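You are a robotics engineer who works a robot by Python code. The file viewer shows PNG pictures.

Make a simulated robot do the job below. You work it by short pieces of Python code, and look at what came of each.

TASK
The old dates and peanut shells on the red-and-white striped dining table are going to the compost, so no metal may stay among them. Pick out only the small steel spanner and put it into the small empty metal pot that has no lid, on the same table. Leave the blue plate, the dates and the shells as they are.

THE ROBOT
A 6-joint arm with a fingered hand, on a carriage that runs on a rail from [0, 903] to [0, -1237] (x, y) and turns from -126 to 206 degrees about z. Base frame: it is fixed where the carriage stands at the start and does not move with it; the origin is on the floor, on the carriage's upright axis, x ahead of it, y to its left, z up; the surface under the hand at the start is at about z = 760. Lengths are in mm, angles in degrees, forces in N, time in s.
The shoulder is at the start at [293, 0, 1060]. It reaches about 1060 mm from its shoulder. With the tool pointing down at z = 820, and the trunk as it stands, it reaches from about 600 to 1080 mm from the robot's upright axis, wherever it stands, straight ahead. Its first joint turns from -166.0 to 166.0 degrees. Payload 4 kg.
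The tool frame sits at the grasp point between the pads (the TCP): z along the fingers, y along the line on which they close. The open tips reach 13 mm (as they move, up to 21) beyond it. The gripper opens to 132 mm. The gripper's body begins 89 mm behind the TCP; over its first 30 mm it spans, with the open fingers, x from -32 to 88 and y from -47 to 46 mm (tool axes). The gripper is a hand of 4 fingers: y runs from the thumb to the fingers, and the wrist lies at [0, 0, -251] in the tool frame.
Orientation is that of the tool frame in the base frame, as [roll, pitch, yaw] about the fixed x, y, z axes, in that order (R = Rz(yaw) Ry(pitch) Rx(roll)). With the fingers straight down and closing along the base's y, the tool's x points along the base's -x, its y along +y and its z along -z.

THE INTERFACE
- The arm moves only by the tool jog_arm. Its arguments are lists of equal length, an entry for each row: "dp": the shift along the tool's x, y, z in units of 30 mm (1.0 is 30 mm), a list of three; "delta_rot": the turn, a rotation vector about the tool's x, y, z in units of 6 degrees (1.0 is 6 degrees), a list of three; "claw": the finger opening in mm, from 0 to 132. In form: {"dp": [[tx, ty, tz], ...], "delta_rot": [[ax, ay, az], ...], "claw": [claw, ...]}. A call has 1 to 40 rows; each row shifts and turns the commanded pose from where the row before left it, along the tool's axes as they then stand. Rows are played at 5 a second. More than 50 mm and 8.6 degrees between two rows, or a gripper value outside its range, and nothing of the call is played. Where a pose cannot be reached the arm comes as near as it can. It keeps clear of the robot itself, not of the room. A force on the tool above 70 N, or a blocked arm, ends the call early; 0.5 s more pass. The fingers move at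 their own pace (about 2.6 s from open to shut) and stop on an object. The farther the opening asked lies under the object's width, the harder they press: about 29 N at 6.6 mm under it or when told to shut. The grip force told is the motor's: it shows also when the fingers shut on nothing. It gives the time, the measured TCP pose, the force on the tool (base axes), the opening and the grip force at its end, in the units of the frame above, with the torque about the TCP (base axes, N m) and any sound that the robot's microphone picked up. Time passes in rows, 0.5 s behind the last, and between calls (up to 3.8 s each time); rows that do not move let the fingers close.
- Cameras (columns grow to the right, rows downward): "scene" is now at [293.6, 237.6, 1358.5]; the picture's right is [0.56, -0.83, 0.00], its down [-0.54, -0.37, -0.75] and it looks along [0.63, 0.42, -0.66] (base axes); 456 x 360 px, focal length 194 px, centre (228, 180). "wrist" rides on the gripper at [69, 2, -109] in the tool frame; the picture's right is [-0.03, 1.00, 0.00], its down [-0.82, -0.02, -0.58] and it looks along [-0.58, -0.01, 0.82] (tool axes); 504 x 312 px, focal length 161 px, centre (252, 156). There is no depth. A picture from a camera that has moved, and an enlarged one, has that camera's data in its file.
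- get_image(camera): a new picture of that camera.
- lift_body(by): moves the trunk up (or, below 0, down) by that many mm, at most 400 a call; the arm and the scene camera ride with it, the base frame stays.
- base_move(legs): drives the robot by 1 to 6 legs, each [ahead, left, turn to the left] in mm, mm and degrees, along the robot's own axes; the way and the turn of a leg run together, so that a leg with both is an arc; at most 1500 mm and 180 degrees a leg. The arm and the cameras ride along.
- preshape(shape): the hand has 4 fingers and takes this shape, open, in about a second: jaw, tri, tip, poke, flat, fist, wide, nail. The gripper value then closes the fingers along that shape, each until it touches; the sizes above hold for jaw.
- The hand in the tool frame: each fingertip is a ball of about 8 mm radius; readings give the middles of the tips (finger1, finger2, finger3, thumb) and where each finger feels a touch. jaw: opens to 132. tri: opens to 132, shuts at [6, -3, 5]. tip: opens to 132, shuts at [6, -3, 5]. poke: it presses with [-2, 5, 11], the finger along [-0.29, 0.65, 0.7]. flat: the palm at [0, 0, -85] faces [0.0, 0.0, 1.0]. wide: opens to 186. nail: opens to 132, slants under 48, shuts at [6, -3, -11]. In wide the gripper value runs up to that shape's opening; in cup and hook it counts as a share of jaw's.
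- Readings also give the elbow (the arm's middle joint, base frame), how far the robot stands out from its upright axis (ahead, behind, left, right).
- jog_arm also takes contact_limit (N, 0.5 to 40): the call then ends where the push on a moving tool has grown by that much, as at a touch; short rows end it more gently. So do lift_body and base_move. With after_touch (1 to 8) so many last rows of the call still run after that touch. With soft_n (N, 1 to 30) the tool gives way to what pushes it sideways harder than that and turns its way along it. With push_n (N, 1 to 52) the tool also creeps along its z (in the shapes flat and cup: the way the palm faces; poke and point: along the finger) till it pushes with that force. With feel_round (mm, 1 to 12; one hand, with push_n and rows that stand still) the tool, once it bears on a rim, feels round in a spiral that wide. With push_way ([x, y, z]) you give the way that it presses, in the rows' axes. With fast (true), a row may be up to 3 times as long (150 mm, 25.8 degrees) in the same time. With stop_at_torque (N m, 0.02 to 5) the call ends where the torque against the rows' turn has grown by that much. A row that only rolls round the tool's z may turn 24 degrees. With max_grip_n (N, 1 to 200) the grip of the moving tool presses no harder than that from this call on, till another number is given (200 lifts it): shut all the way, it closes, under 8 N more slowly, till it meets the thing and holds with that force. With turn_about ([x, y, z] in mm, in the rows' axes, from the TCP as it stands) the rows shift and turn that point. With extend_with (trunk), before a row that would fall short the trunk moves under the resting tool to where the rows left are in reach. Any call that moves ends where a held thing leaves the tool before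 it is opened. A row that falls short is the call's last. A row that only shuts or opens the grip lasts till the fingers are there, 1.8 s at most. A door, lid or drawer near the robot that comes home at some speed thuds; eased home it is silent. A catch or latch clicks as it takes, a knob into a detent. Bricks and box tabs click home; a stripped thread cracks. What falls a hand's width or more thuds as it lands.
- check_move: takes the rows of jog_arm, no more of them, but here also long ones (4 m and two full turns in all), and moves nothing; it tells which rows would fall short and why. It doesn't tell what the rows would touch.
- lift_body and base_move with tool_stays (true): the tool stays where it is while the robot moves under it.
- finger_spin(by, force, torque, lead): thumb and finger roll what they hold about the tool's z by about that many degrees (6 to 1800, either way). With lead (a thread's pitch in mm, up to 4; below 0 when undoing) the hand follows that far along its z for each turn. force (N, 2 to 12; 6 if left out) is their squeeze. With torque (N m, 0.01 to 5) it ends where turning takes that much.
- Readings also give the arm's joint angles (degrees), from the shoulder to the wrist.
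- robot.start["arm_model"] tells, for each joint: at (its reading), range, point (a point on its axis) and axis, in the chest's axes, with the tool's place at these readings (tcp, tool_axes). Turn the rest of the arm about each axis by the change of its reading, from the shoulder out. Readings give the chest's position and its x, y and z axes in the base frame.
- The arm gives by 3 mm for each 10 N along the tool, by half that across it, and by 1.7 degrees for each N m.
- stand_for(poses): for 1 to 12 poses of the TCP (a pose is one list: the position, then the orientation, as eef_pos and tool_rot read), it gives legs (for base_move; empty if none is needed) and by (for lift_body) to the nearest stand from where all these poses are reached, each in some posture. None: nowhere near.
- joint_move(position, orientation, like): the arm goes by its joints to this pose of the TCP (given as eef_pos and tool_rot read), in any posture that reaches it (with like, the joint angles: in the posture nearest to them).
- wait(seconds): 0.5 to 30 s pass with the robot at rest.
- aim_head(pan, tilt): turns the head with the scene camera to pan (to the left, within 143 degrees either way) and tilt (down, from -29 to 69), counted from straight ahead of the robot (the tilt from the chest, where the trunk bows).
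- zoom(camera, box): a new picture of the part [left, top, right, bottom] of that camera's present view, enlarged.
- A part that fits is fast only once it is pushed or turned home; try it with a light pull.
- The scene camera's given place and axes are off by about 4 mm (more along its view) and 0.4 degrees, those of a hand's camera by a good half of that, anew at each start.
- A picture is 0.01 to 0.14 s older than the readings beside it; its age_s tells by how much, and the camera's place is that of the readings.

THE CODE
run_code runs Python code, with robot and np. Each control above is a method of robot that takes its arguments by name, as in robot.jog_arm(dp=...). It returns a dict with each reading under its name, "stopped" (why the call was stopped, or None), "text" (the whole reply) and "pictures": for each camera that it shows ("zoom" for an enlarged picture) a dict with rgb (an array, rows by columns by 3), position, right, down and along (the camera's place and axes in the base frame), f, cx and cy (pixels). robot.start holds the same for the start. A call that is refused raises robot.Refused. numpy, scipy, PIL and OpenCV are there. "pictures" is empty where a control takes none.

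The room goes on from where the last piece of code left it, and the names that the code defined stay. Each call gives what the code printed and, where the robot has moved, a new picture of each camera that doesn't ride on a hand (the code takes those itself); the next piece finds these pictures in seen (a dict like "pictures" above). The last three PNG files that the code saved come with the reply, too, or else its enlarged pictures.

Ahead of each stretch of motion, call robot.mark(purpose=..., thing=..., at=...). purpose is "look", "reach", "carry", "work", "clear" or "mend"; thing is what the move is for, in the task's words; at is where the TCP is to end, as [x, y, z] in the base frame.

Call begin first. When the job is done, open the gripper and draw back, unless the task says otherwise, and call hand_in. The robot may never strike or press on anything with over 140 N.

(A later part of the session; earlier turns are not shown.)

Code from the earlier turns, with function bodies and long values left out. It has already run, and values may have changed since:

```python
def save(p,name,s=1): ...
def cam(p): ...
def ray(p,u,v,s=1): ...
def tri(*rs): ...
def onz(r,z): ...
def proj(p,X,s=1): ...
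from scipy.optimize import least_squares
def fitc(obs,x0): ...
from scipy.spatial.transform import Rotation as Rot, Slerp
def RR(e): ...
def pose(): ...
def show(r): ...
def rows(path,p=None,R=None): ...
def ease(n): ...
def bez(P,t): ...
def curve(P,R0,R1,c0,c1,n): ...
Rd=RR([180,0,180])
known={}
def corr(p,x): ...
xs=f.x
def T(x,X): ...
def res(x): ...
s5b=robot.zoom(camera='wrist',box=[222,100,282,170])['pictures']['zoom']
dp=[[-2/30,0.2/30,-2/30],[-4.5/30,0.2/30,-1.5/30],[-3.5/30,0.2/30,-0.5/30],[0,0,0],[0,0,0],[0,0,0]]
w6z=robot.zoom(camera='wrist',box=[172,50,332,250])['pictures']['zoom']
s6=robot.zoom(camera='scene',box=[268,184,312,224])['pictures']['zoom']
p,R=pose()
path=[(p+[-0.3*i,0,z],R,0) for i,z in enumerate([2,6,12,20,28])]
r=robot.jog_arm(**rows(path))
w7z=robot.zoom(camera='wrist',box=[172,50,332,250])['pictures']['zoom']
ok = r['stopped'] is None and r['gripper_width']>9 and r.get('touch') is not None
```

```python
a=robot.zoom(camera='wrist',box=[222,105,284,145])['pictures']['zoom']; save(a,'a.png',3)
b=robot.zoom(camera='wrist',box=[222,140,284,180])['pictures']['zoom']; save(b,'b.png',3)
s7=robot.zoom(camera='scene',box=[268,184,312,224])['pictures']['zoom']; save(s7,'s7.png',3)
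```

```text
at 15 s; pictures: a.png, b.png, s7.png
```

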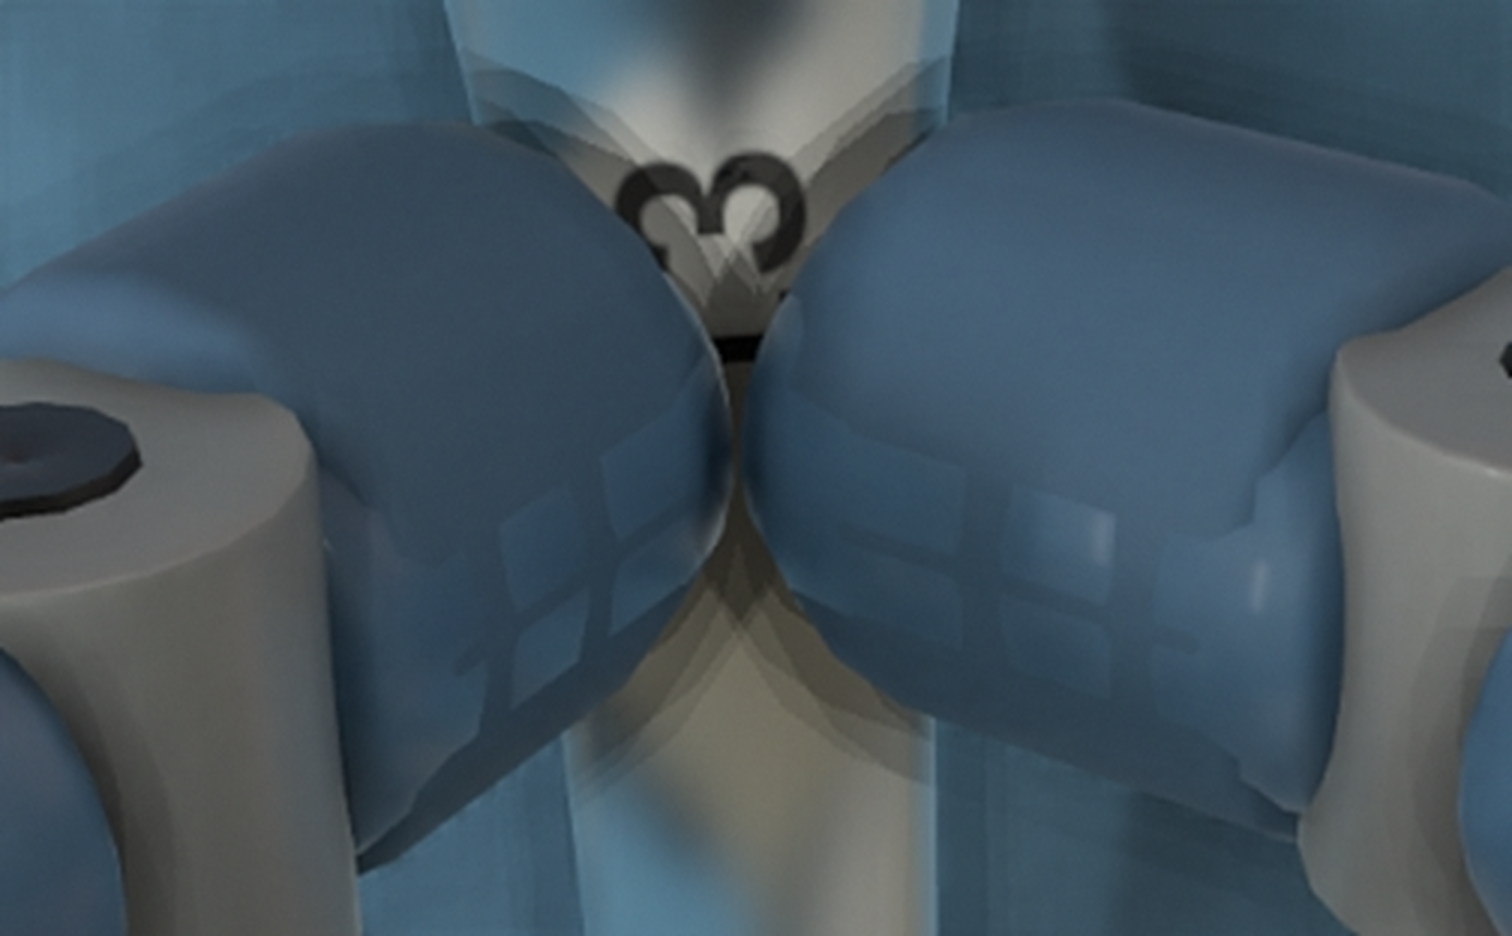

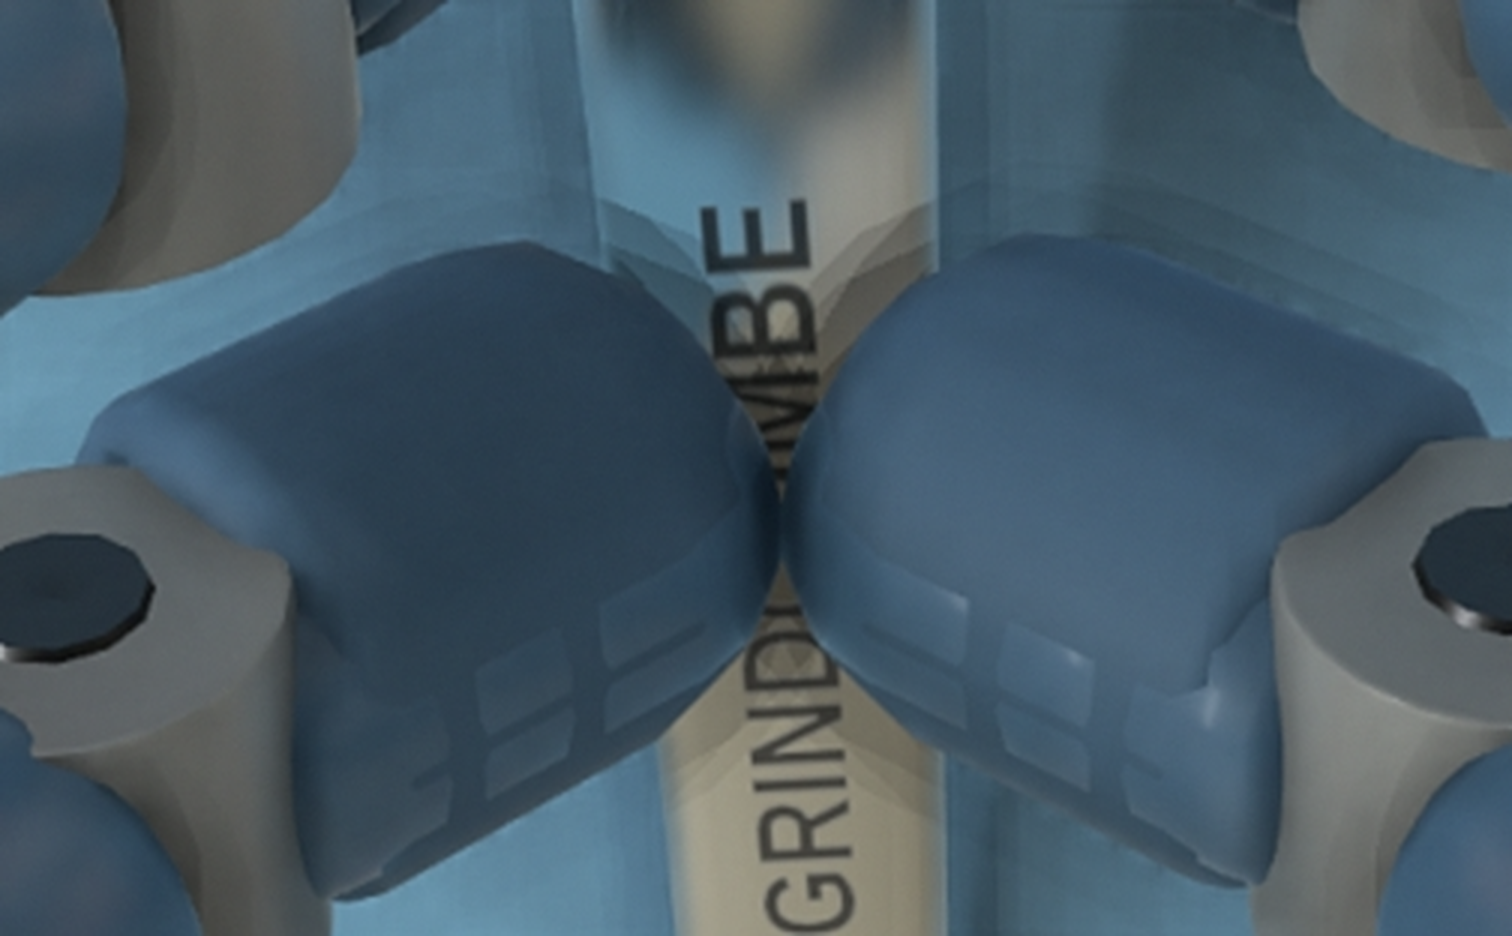

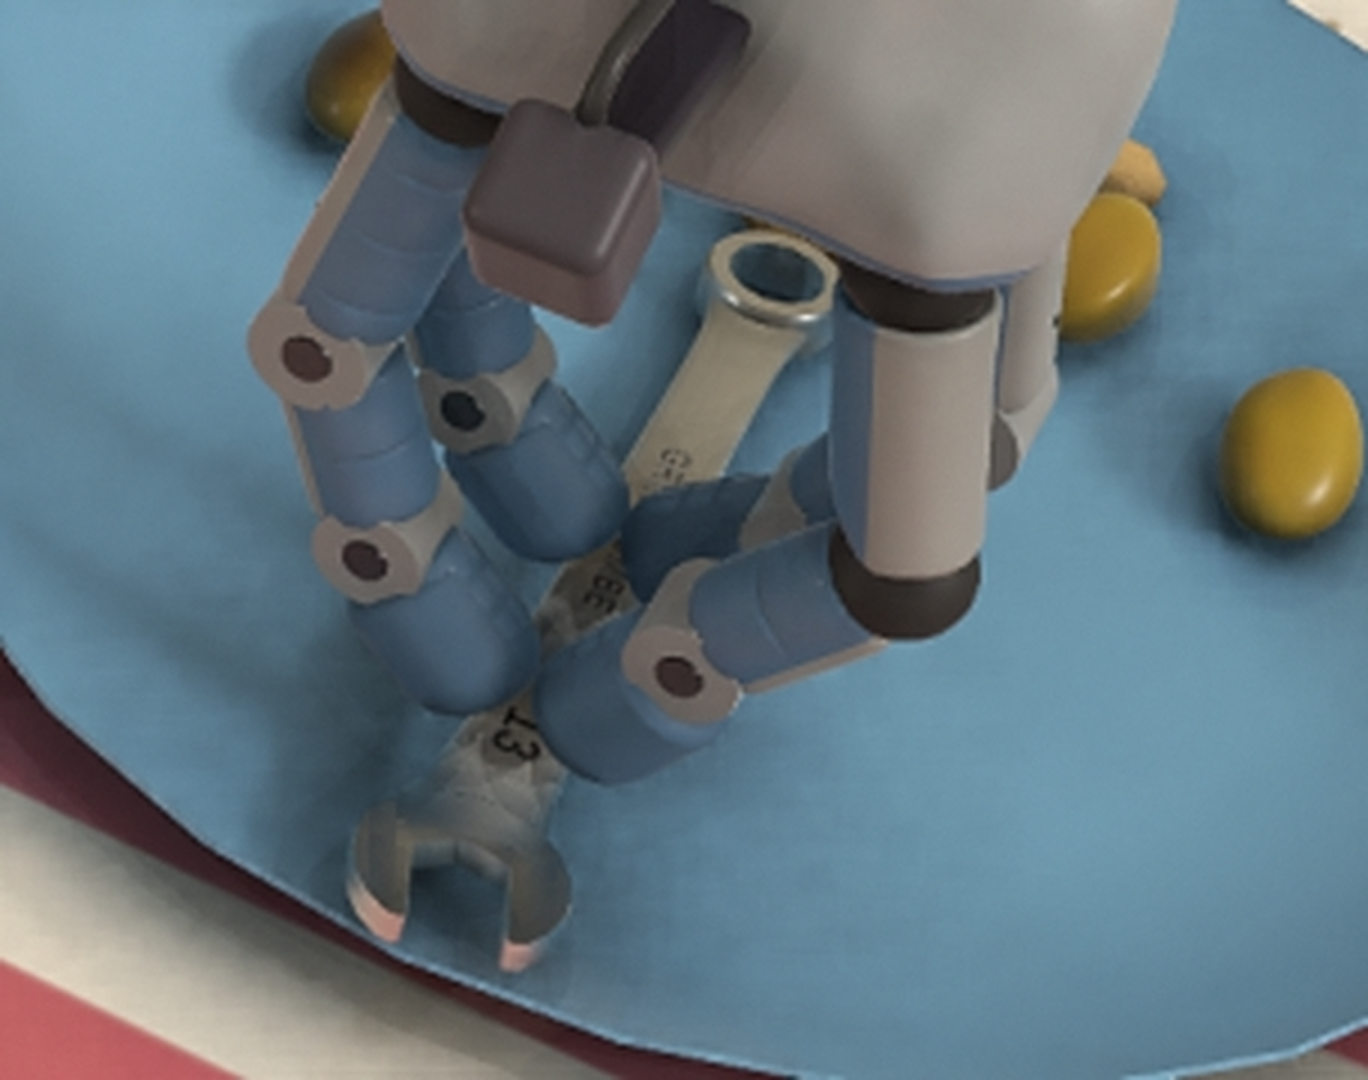

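```python
p,R=pose()
def intool(pic,u,v,s): 
    o,d=ray(pic,u,v,s); return R.inv().apply(o-p),R.inv().apply(d)
for pic,u,v,x in [(a,738,440,18.1),(b,782,520,-17.5)]:
    o,d=intool(pic,u,v,3); print((o+d*(x-o[0])/d[0]).round(1))
# closed pair contact as seen from the scene camera, vs. tool
for u,v,x in [(537,668,18.1),(625,512,-17.5)]:
    o,d=intool(corr(s7,xs),u,v,3); print('scene',(o+d*(x-o[0])/d[0]).round(1),(o+d*(0-o[1])/d[1]).round(1))
ow={'txt1':(761,464),'txt0':(771,606),'ring':(781,735),'tipR':(760,22),'tipL':(654,60)}
os_={'13':(515,736),'txt1':(598,610),'txt0':(677,449),'ring':(773,272)}
def res(x):
    o=[]
    for k,uv in ow.items(): o+=list((proj(w7z,T(x,known[k]),3)-uv)/3)
    for k,uv in os_.items(): o+=list((proj(corr(s7,xs),T(x,known[k]),3)-uv)/4.5)
    o.append((T(x,known['ring'])[2]-known['ring'][2])/1.0)
    return o
f=least_squares(res,np.zeros(6)); print(f.x.round(1),np.round(f.fun,1))
for k in ['13']+list(ow): X=T(f.x,known[k]); print(k,X.round(1),R.inv().apply(X-p).round(1))
```

```text
[18.1  1.1  5.1]
[-17.5   1.9   3.4]
scene [18.1  1.7  5.1] [28.2  0.  -4.6]
scene [-17.5   2.6   3.8] [ -1.6   0.  -10.5]
[11.   0.3 -1.3 -2.6 -1.3  2.4] [ 0.4 -1.6  0.9 -0.7  0.4 -0.4  0.2 -0.4  0.2  0.8  1.5  0.2 -0.2 -1.1
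  0.7 -0.3  0.7  0.2  0.5]
13 [808.  323.9 782.6] [19.   0.8 17.6]
txt1 [838.3 324.2 781.4] [-11.3   1.4  16.9]
txt0 [878.1 325.7 777.9] [-51.2   3.3  17.8]
ring [925.1 326.9 774.8] [-98.4   4.9  17.9]
tipR [764.9 326.2 782.4] [62.   2.7 20.6]
tipL [769.7 309.9 780.7] [ 57.  -13.4  22. ]
at 15 s; pictures: none, as the robot has not moved
```

```python
robot.mark(purpose='mend',thing='small steel spanner',at=[850,327,775])
r=robot.preshape(shape='nail'); show(r); print(r['text'])
w8=robot.get_image(camera='wrist')['pictures']['wrist']; save(w8,'w8.png',3)
s8=robot.zoom(camera='scene',box=[258,170,322,230])['pictures']['zoom']; save(s8,'s8.png',3)
```

```text
{'stopped': None, 'time': 16.1, 'eef_pos': [828.1, 322.8, 798.6], 'tool_rot': [-179.9, -3.7, 179.5], 'force': [-0.5, 0.5, 0.1], 'wrist_torque': [0.0, 0.0, -0.01], 'gripper_width': 123.0, 'finger_force': 0.1, 'fingertips': [[17.9, 72.2, 5.6], [-17.2, 67.6, 8.1], [-17.6, -72.0, 5.9], [18.8, -69.8, 7.0]], 'joint angles': [-30.5, 50.8, 0.0, 86.1, 2.5, 46.5, -60.8]}
time: 16.1
eef_pos: [828.1, 322.8, 798.6]
tool_rot: [-179.9, -3.7, 179.5]
force: [-0.5, 0.5, 0.1]
wrist_torque: [0.0, 0.0, -0.01]
gripper_width: 123.0
finger_force: 0.1
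shape: nail
fingertips: [[17.9, 72.2, 5.6], [-17.2, 67.6, 8.1], [-17.6, -72.0, 5.9], [18.8, -69.8, 7.0]]
joint angles: [-30.5, 50.8, 0.0, 86.1, 2.5, 46.5, -60.8]
elbow: [597.4, 178.4, 1296.1]
trunk travel left (down, up): [-375.0, 253.0]
robot x, y, heading: [-2.5, 2.0, 0.3]
stands out: [908.0, 300.0, 1133.0, 1467.0]
chest position: [293.1, -0.3, 1060.2]
chest axes: [[1.0, 0.0, 0.0], [0.0, 1.0, 0.0], [0.0, 0.0, 1.0]]
head pan, tilt: [34.0, 41.1]
at 16 s; pictures: scene, w8.png, s8.png
```

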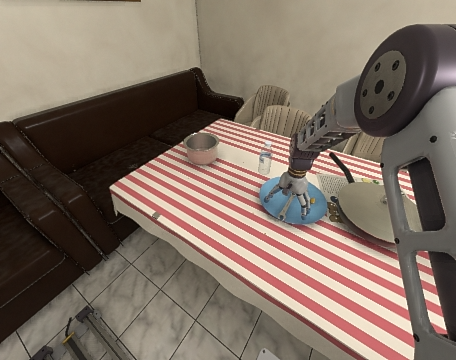

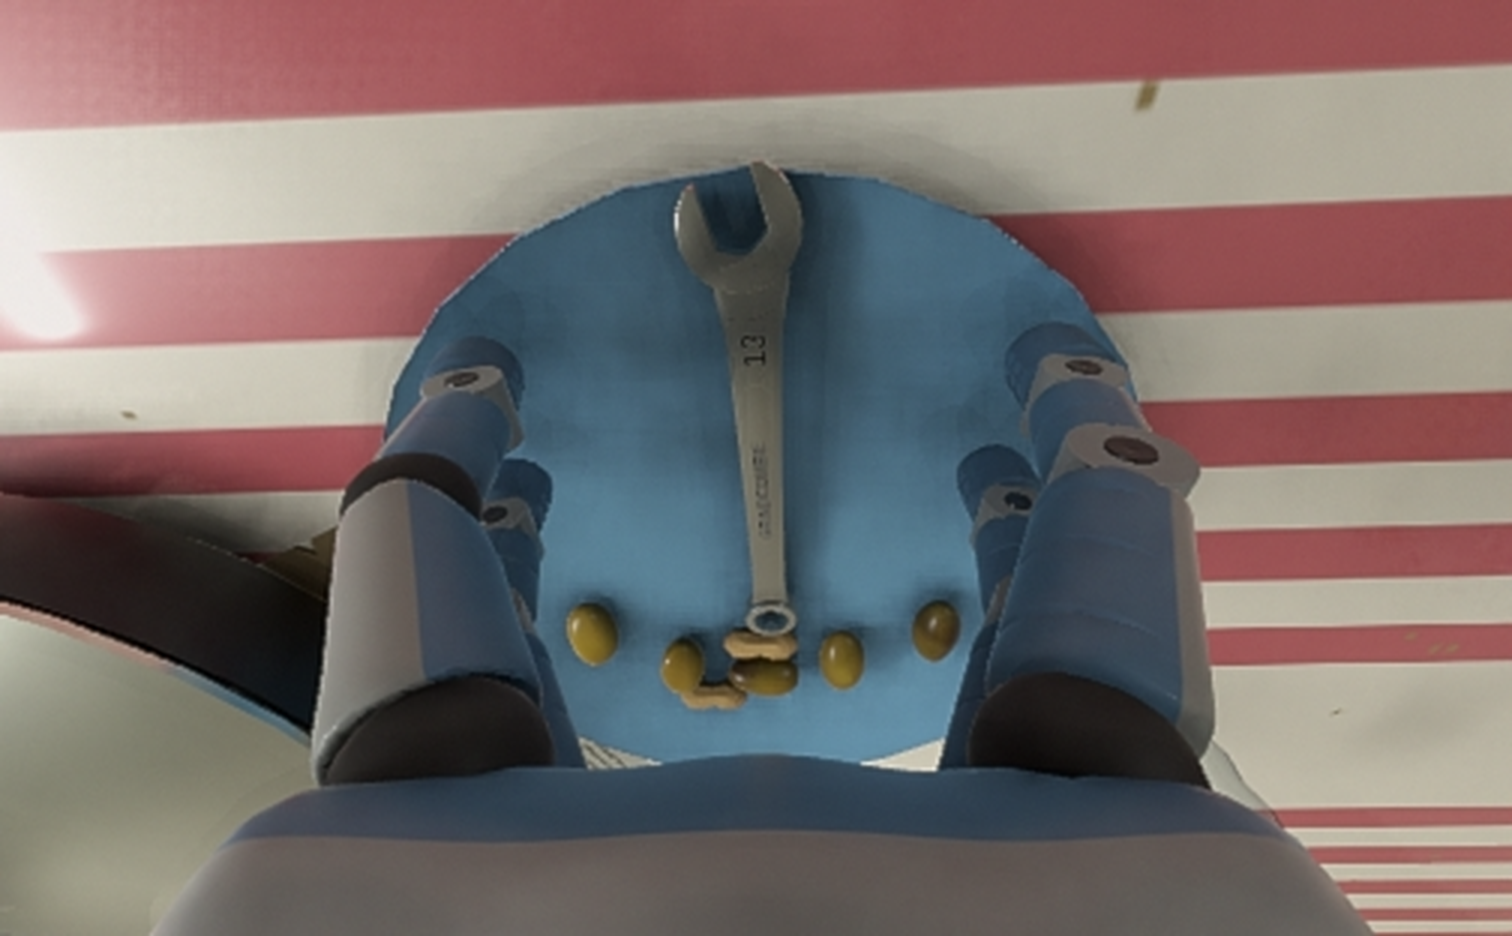

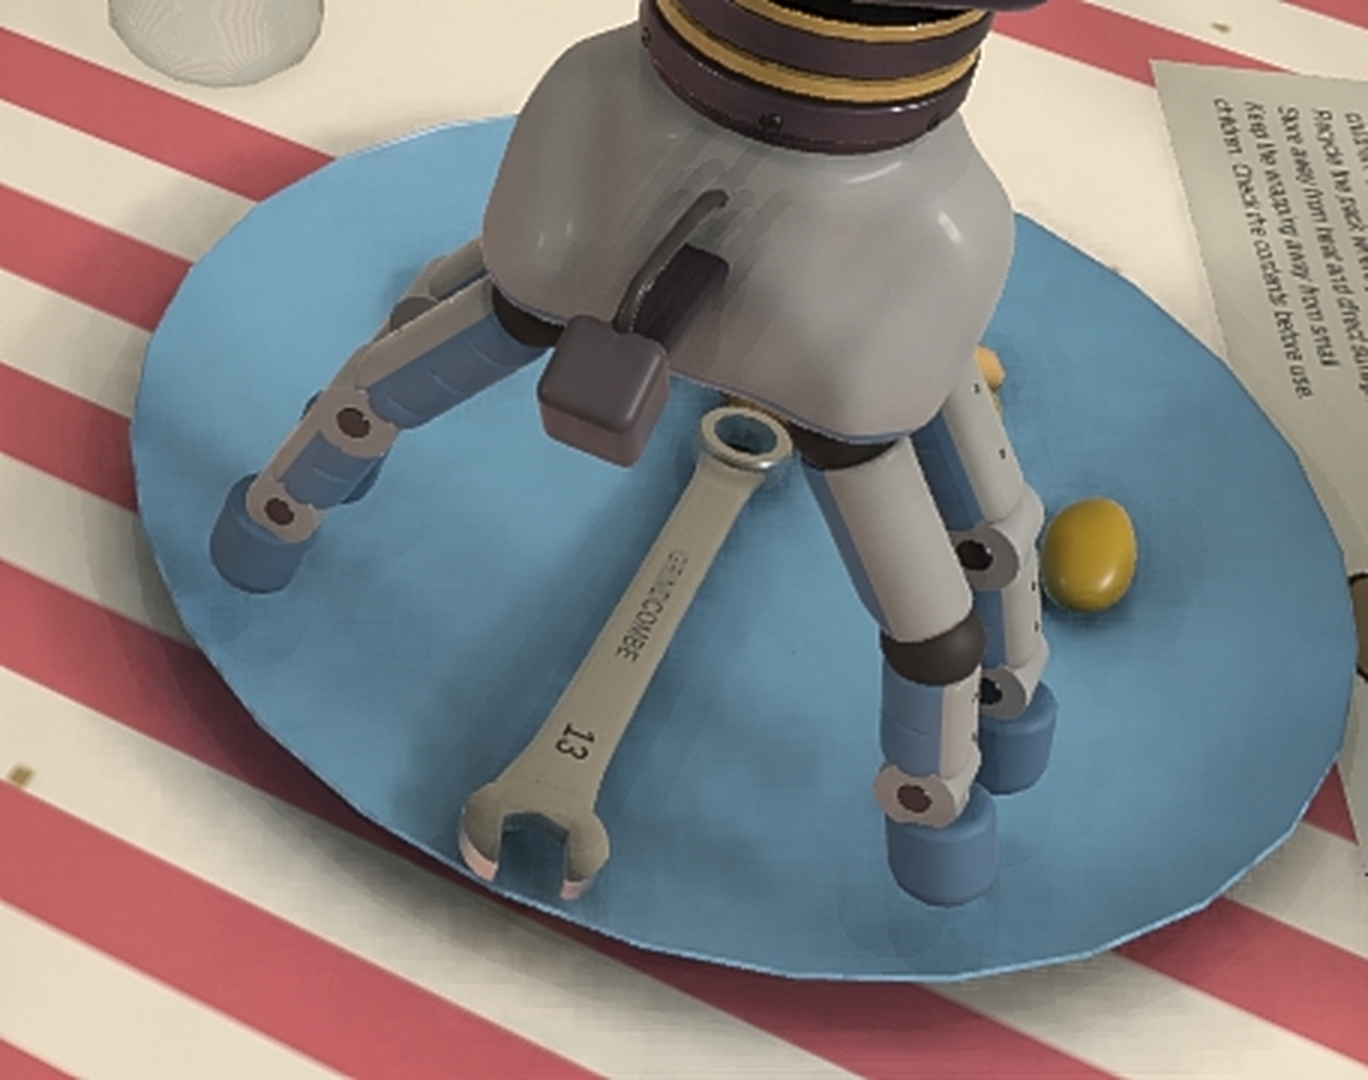

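```python
p,R=pose()
Rn=Rot.from_euler('z',1.8,degrees=True)*Rot.from_euler('y',4,degrees=True)*Rd
g=np.array([851,327.0,798.0])
path=curve([p,g],R,Rn,120,26,10)
r=robot.jog_arm(**rows(path)); show(r); print(r['text'])
w9=robot.zoom(camera='wrist',box=[152,50,352,250])['pictures']['zoom']; save(w9,'w9.png',3)
s9=robot.zoom(camera='scene',box=[266,176,318,224])['pictures']['zoom']; save(s9,'s9.png',3)
```

```text
{'stopped': None, 'time': 18.9, 'eef_pos': [850.6, 328.6, 798.6], 'tool_rot': [-179.8, -4.0, -178.5], 'force': [0.0, 0.4, -0.1], 'wrist_torque': [0.02, -0.01, -0.03], 'gripper_width': 31.9, 'finger_force': 0.1, 'fingertips': [[18.7, 22.9, -10.7], [-18.5, 21.9, -11.5], [-17.8, -22.6, -11.2], [18.2, -23.1, -11.1]], 'joint angles': [-29.8, 53.3, 0.0, 80.7, 2.2, 49.6, -63.2]}
time: 18.9
eef_pos: [850.6, 328.6, 798.6]
tool_rot: [-179.8, -4.0, -178.5]
force: [0.0, 0.4, -0.1]
wrist_torque: [0.02, -0.01, -0.03]
gripper_width: 31.9
finger_force: 0.1
shape: nail
fingertips: [[18.7, 22.9, -10.7], [-18.5, 21.9, -11.5], [-17.8, -22.6, -11.2], [18.2, -23.1, -11.1]]
joint angles: [-29.8, 53.3, 0.0, 80.7, 2.2, 49.6, -63.2]
elbow: [607.9, 181.6, 1279.3]
joints allow a turn about the tool's z of: [230.0, -100.0]
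trunk travel left (down, up): [-375.0, 253.0]
robot x, y, heading: [-2.5, 2.0, 0.3]
stands out: [930.0, 300.0, 1133.0, 1467.0]
chest position: [293.1, -0.3, 1060.2]
chest axes: [[1.0, 0.0, 0.0], [0.0, 1.0, 0.0], [0.0, 0.0, 1.0]]
head pan, tilt: [34.0, 41.1]
at 19 s; pictures: scene, w9.png, s9.png
```

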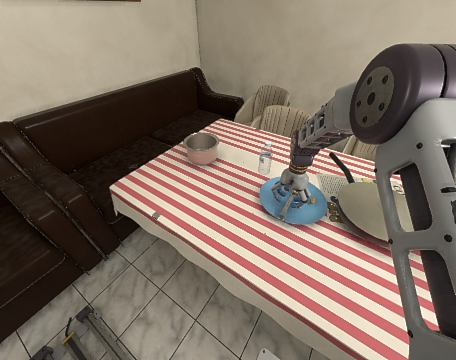

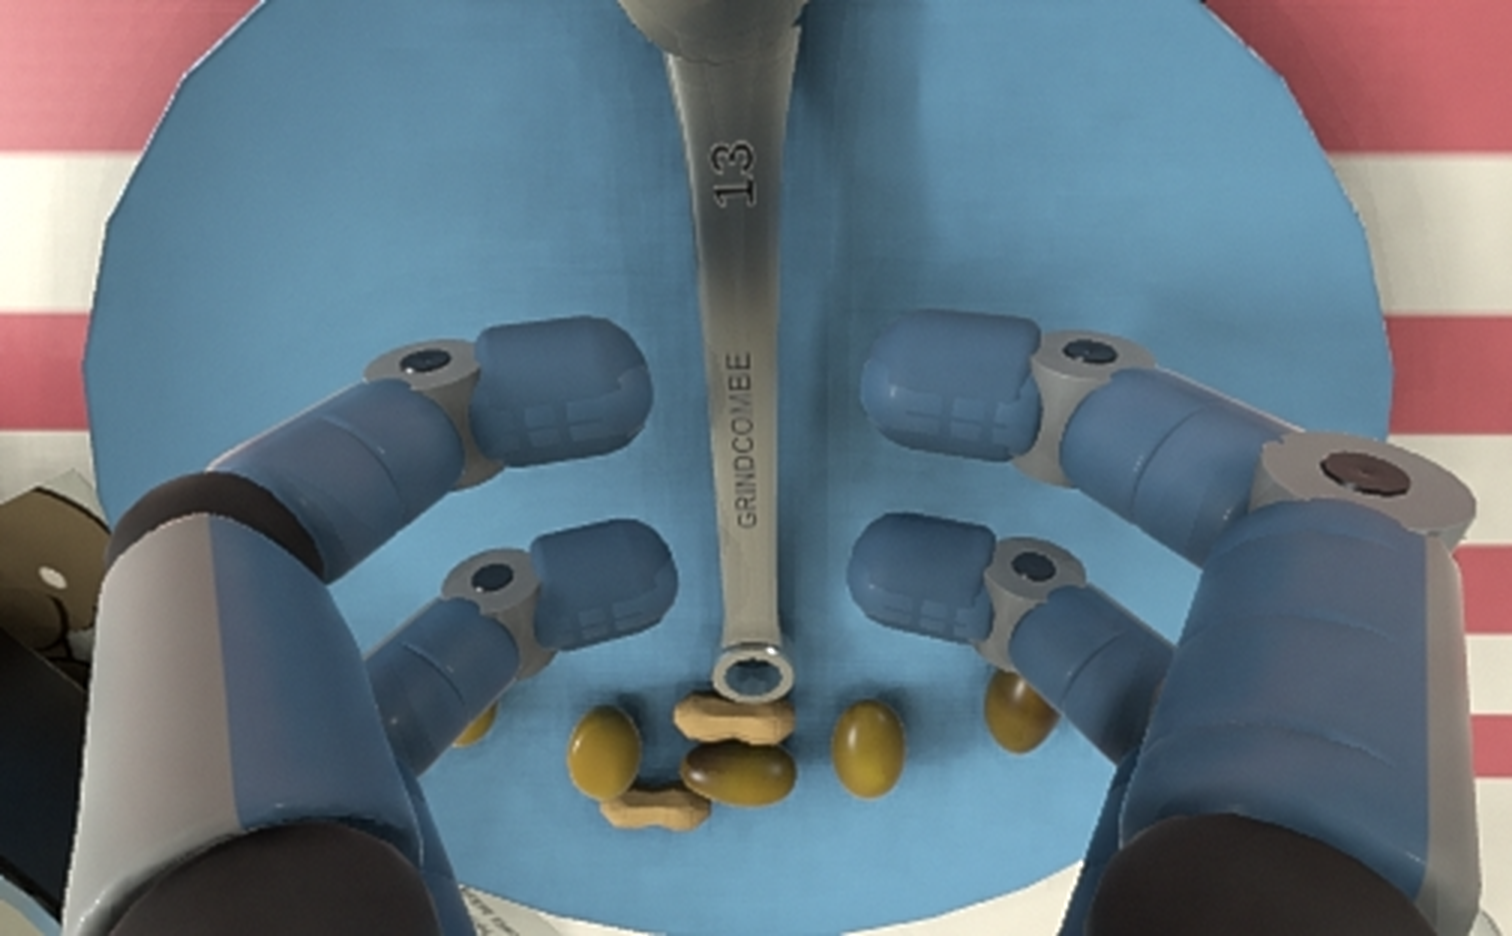

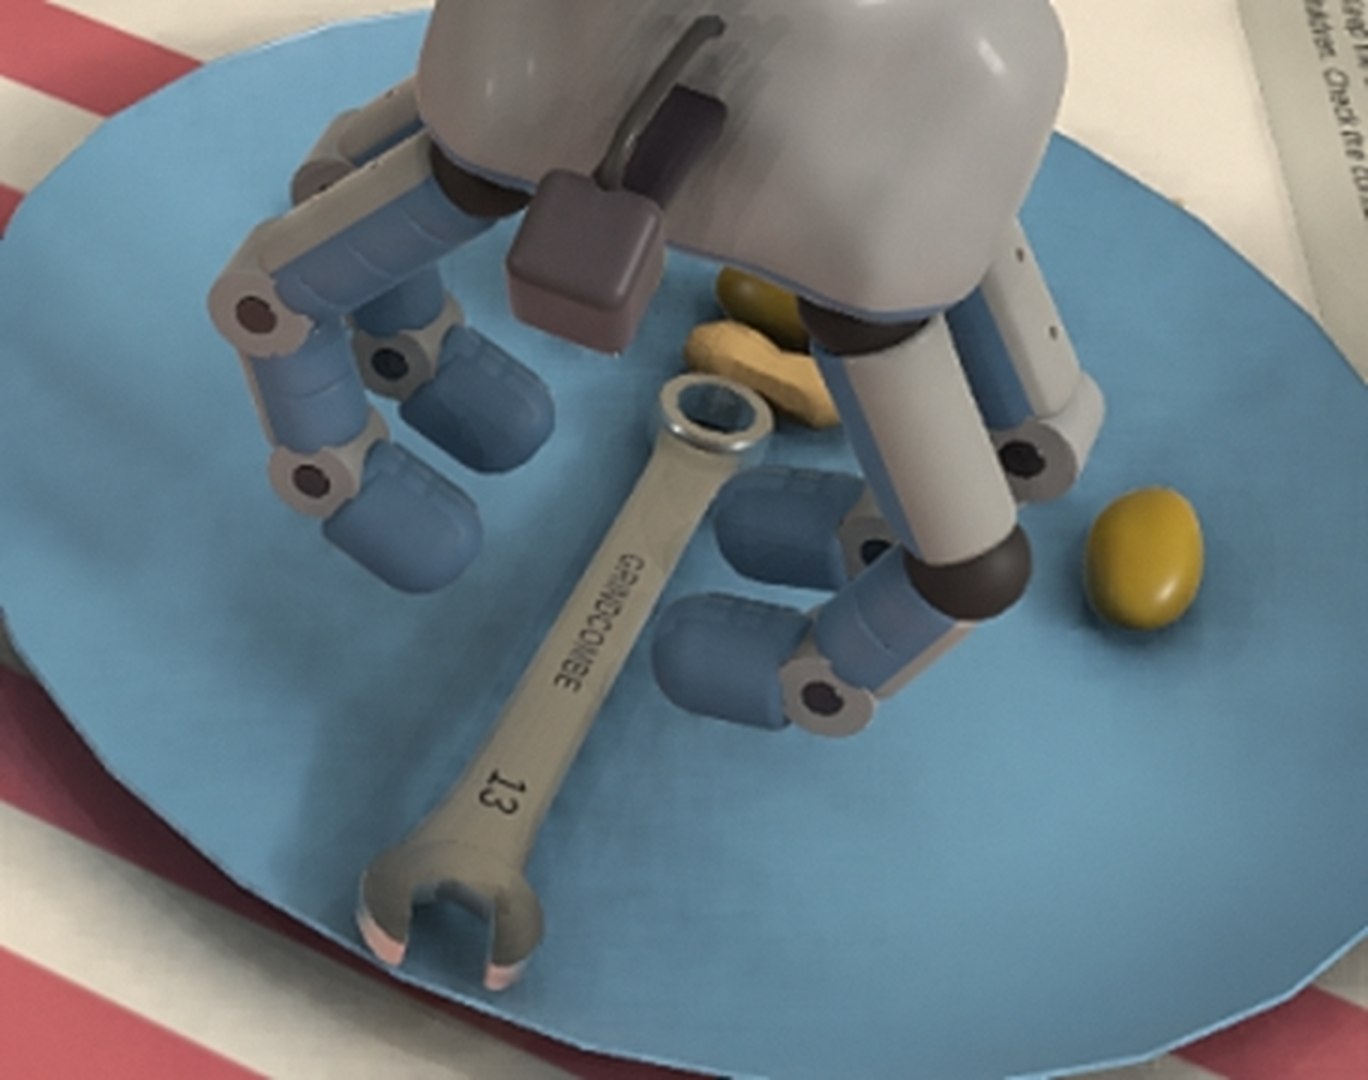

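```python
p,R=pose()
robot.mark(purpose='mend',thing='small steel spanner',at=[846,326,768])
path=[(p+[-1.5,-1,-4],R,26),(p+[-3.5,-2.2,-10],R,26),(p+[-4.5,-2.7,-16],R,26),(p+[-4.5,-2.7,-21],R,26)]
for z in (-25,-28,-30,-32,-33.5,-35,-36.5,-38): path.append((p+[-4.5,-2.7,z],R,26))
r=robot.jog_arm(**rows(path),contact_limit=1.5); show(r); print(r['text'])
w10=robot.zoom(camera='wrist',box=[172,50,332,250])['pictures']['zoom']; save(w10,'w10.png',3)
s10=robot.zoom(camera='scene',box=[266,180,314,224])['pictures']['zoom']; save(s10,'s10.png',3)
```

```text
{'stopped': "stopped in row 12: the force on the tool changed by as much as was asked; the commanded pose now lies on the row's line, as far along as the tool got", 'time': 22.2, 'eef_pos': [846.6, 324.6, 762.7], 'tool_rot': [-179.8, -4.0, -178.5], 'force': [0.3, 1.0, 1.0], 'wrist_torque': [0.01, 0.01, -0.02], 'gripper_width': 26.1, 'finger_force': 0.0, 'fingertips': [[18.0, 21.2, -11.3], [-17.6, 21.1, -10.9], [-17.4, -21.2, -10.1], [17.6, -20.6, -10.9]], 'joint angles': [-29.8, 56.0, 0.0, 81.5, 2.3, 46.0, -63.3]}
time: 22.2
eef_pos: [846.6, 324.6, 762.7]
tool_rot: [-179.8, -4.0, -178.5]
force: [0.3, 1.0, 1.0]
wrist_torque: [0.01, 0.01, -0.02]
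gripper_width: 26.1
finger_force: 0.0
shape: nail
fingertips: [[18.0, 21.2, -11.3], [-17.6, 21.1, -10.9], [-17.4, -21.2, -10.1], [17.6, -20.6, -10.9]]
touch: [-, -, [-22.8, -15.7, -3.0], -]
joint angles: [-29.8, 56.0, 0.0, 81.5, 2.3, 46.0, -63.3]
elbow: [617.9, 184.5, 1261.5]
joints allow a turn about the tool's z of: [230.0, -100.0]
trunk travel left (down, up): [-375.0, 253.0]
robot x, y, heading: [-2.5, 2.0, 0.3]
stands out: [926.0, 300.0, 1133.0, 1467.0]
chest position: [293.1, -0.3, 1060.2]
chest axes: [[1.0, 0.0, 0.0], [0.0, 1.0, 0.0], [0.0, 0.0, 1.0]]
head pan, tilt: [34.0, 41.1]
stopped in row 12: the force on the tool changed by as much as was asked; the commanded pose now lies on the row's line, as far along as the tool got
at 22 s; pictures: scene, w10.png, s10.png
```

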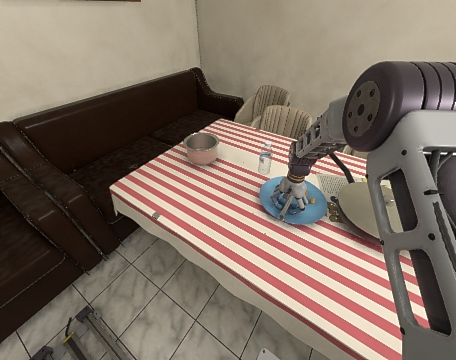

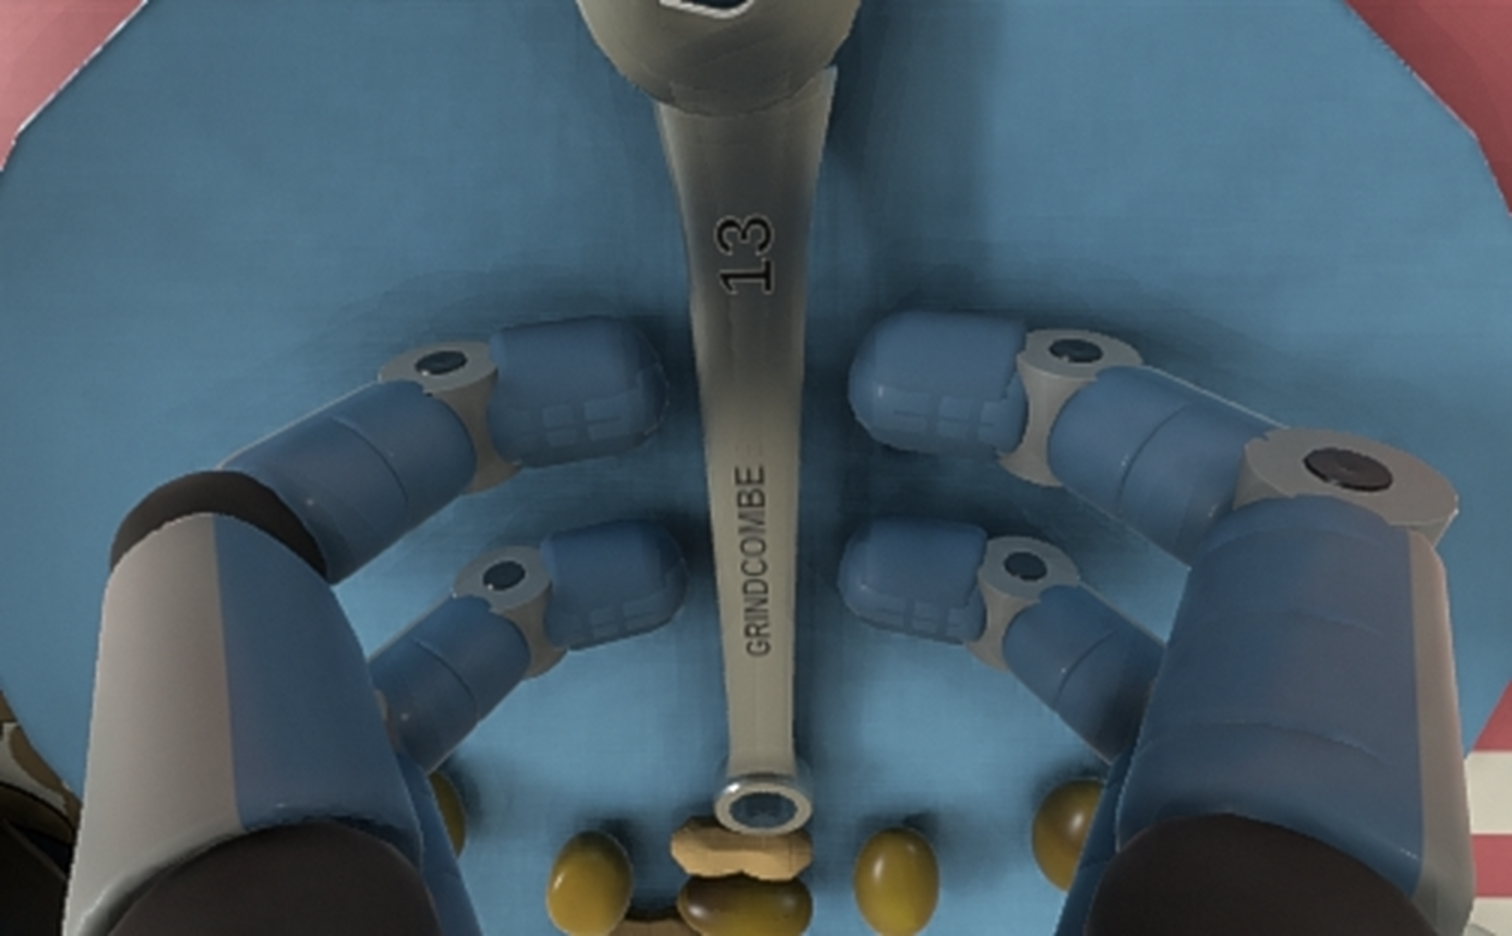

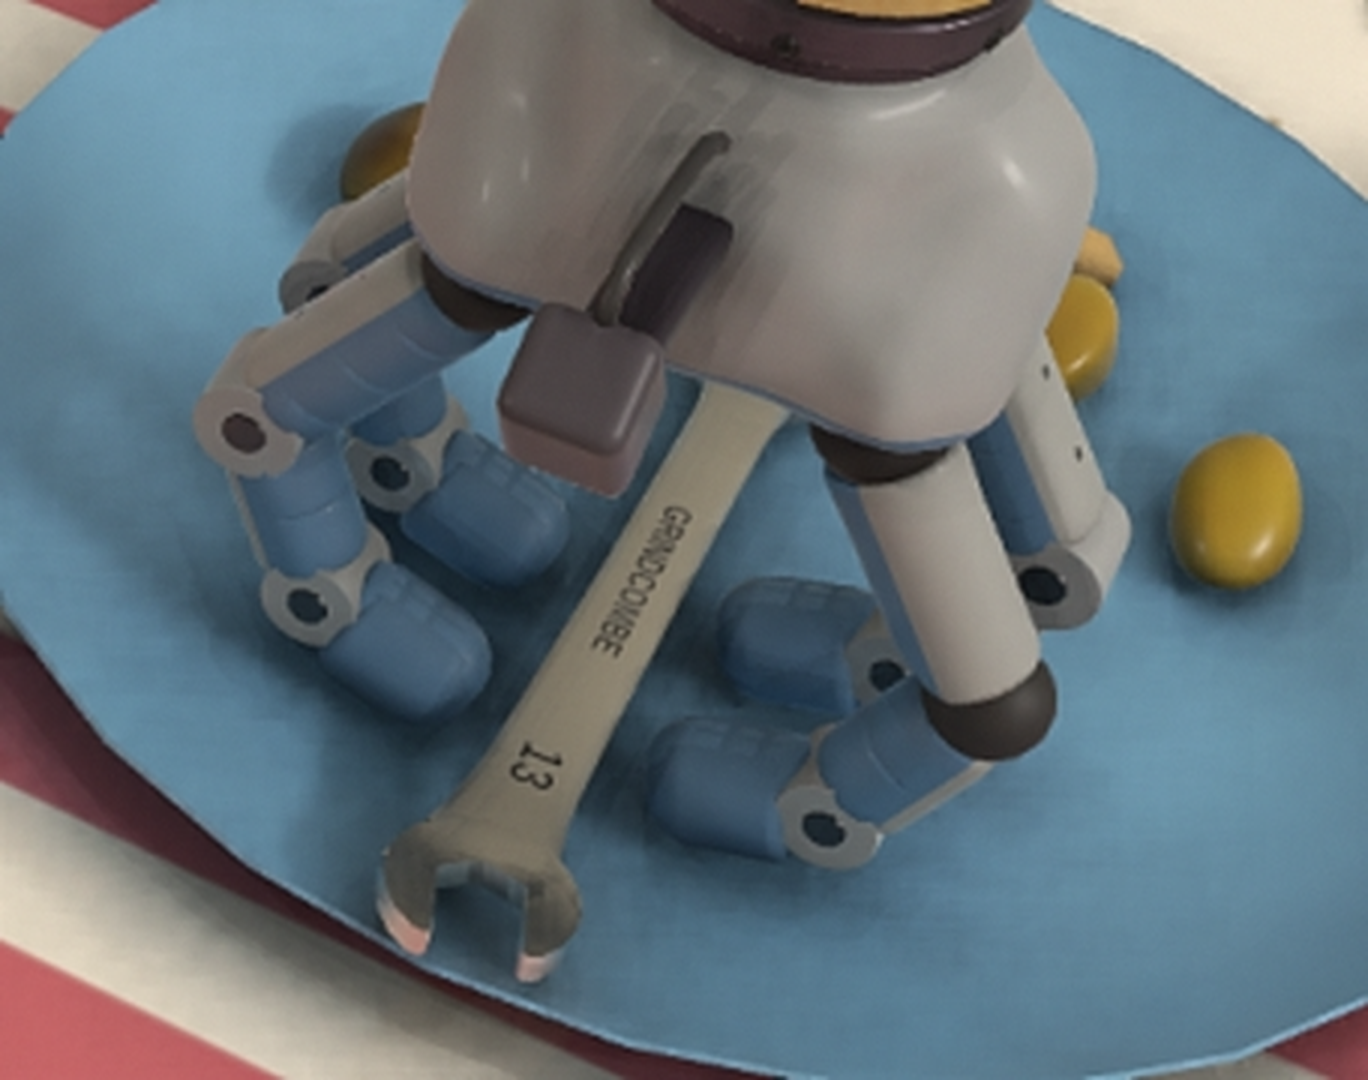

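```python
p,R=pose()
o9={'13':(733,175),'txt1':(738,354),'txt0':(747,528),'ring':(754,677)}
o10={'13':(746,254),'txt1':(751,466),'txt0':(759,656),'ring':(762,806)}
o7={'txt1':(761,464),'txt0':(771,606),'ring':(781,735)}
os10={'13':(535,768),'txt1':(605,650),'txt0':(678,511)}
for k in o9:
    X,e=tri(ray(w9,*o9[k],3),ray(w10,*o10[k],3)); print(k,X,e,R.inv().apply(X-p).round(1))
# single view + known spacing along the shaft
def res(x):
    o=[]
    for k,uv in o10.items(): o+=list((proj(w10,T(x,known[k]),3)-uv)/3)
    return o+[x[3]/5]
f=least_squares(res,np.array([11,0,-1,0,0,2.])); print(f.x.round(1),np.round(f.fun,1))
for k in o10: X=T(f.x,known[k]); print('single',k,X.round(1),R.inv().apply(X-p).round(1))
def res(x):
    o=[]
    for pic,oo in ((w10,o10),(w9,o9),(w7z,o7)):
        for k,uv in oo.items(): o+=list((proj(pic,T(x,known[k]),3)-uv)/3)
    for k,uv in os10.items(): o+=list((proj(corr(s10,xs),T(x,known[k]),3)-uv)/4.5)
    return o+[x[3]/5]
f=least_squares(res,np.array([11,0,-1,0,0,2.])); print(f.x.round(1),np.round(f.fun,1))
for k in o10: X=T(f.x,known[k]); print('all',k,X.round(1),R.inv().apply(X-p).round(1))
# width check: shaft width at the near pair vs touch-measured widths
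for v,a_,b_ in [(254,688,808),(385,701,802),(575,718,797)]:
    for z in (-20,-18,-16,-14):
        q=[]
        for u in (a_,b_):
            o,d=intool(w10,u,v,3); q.append(o+d*(z-o[2])/d[2])
        print(v,z,((q[0]+q[1])/2).round(1),np.linalg.norm(q[0]-q[1]).round(1))
for u,v,x in [(669,388,17.6),(849,385,18),(688,572,-17.4),(838,572,-17.6)]:
    o,d=intool(w10,u,v,3); print((o+d*(x-o[0])/d[0]).round(1))
```

```text
13 [807.9 323.  782.3] [0.8, 0.8] [ 40.   -0.6 -16.8]
txt1 [838.5 323.4 780.7] [0.8, 0.8] [  9.4  -1.  -17.4]
txt0 [879.3 324.8 776.9] [0.8, 0.8] [-31.6  -0.7 -16.4]
ring [929.2 326.  770.8] [1.1, 1.1] [-81.8  -0.8 -13.8]
[10.6 -1.3 -0.5 -0.3 -0.4  2.1] [ 0.4 -0.1 -0.5  0.5 -0.2 -0.6  0.3  0.2 -0.1]
single 13 [807.6 322.3 784. ] [ 40.4  -1.3 -18.5]
single txt1 [838.  322.5 782.3] [ 10.   -1.9 -18.9]
single txt0 [877.7 323.9 778.3] [-29.9  -1.6 -17.7]
single ring [924.7 325.  774.4] [-77.1  -1.7 -17.1]
[10.9 -0.4 -1.1 -0.9 -1.   2.3] [ 2.6 -0.1  1.6  0.3  1.7 -0.5  2.1  0.9 -1.5  0.5 -1.6  0.3 -1.1 -0.6
 -1.3 -0.3 -1.  -1.5 -0.2 -0.7 -0.6 -0.6  1.4  0.2  1.1 -0.1  1.6 -0.9
 -0.2]
all 13 [807.9 323.1 783. ] [ 40.   -0.6 -17.5]
all txt1 [838.2 323.4 781.6] [  9.7  -1.1 -18.3]
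all txt0 [878.  324.9 778. ] [-30.2  -0.6 -17.5]
all ring [925.  326.1 774.6] [-77.4  -0.6 -17.4]
254 -20 [ 40.8  -1.2 -20. ] 14.2
254 -18 [ 40.2  -1.2 -18. ] 14.5
254 -16 [ 39.6  -1.3 -16. ] 14.8
254 -14 [ 38.9  -1.3 -14. ] 15.1
385 -20 [ 23.6  -1.3 -20. ] 13.3
385 -18 [ 22.6  -1.3 -18. ] 13.6
385 -16 [ 21.6  -1.3 -16. ] 13.9
385 -14 [ 20.6  -1.4 -14. ] 14.2
575 -20 [ -9.5  -1.3 -20. ] 12.4
575 -18 [-11.2  -1.3 -18. ] 12.7
575 -16 [-13.   -1.3 -16. ] 12.9
575 -14 [-14.7  -1.4 -14. ] 13.2
[ 17.6 -13.7  -8.6]
[18.  12.8 -9.7]
[-17.4 -13.5  -9.9]
[-17.6  12.5 -10.4]
at 22 s; pictures: none, as the robot has not moved
```

```python
robot.mark(purpose='mend',thing='small steel spanner',at=[847,324,772])
dp=[[0,-0.3/30,-3/30],[0,-0.3/30,-4/30],[0,-0.2/30,-1.8/30],[0,0,0],[0,0,0],[0,0,0],[0,0,0]]
r=robot.jog_arm(dp=dp,delta_rot=[[0,0,0]]*7,claw=[26,26,23,20,0,0,0],max_grip_n=5); show(r); print(r['text'])
w11=robot.zoom(camera='wrist',box=[172,50,332,250])['pictures']['zoom']; save(w11,'w11.png',3)
s11=robot.zoom(camera='scene',box=[266,180,314,224])['pictures']['zoom']; save(s11,'s11.png',3)
```

```text
{'stopped': None, 'time': 24.6, 'eef_pos': [848.0, 324.6, 771.7], 'tool_rot': [-179.8, -3.9, -178.6], 'force': [0.5, -1.2, 2.9], 'wrist_torque': [-0.02, 0.02, -0.06], 'gripper_width': 9.5, 'finger_force': 5.1, 'fingertips': [[18.0, 12.7, -10.1], [-18.3, 10.5, -11.2], [-18.2, -11.7, -11.2], [18.1, -12.9, -12.7]], 'joint angles': [-29.7, 55.2, 0.0, 81.5, 2.3, 46.9, -63.4]}
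time: 24.6
eef_pos: [848.0, 324.6, 771.7]
tool_rot: [-179.8, -3.9, -178.6]
force: [0.5, -1.2, 2.9]
mean force: [0.48, -0.01, 1.17]
wrist_torque: [-0.02, 0.02, -0.06]
gripper_width: 9.5
finger_force: 5.1
shape: nail
fingertips: [[18.0, 12.7, -10.1], [-18.3, 10.5, -11.2], [-18.2, -11.7, -11.2], [18.1, -12.9, -12.7]]
touch: [[17.8, 6.7, -6.4], [-18.1, 5.0, -5.0], [-18.0, -7.5, -4.8], [19.6, -6.6, -6.2]]
joint angles: [-29.7, 55.2, 0.0, 81.5, 2.3, 46.9, -63.4]
elbow: [613.9, 185.2, 1268.8]
joints allow a turn about the tool's z of: [230.0, -100.0]
trunk travel left (down, up): [-375.0, 253.0]
robot x, y, heading: [-2.5, 2.0, 0.3]
stands out: [927.0, 300.0, 1133.0, 1467.0]
chest position: [293.0, -0.3, 1060.3]
chest axes: [[1.0, 0.0, 0.0001], [0.0, 1.0, 0.0], [-0.0001, 0.0, 1.0]]
head pan, tilt: [34.0, 41.1]
at 25 s; pictures: scene, w11.png, s11.png
```

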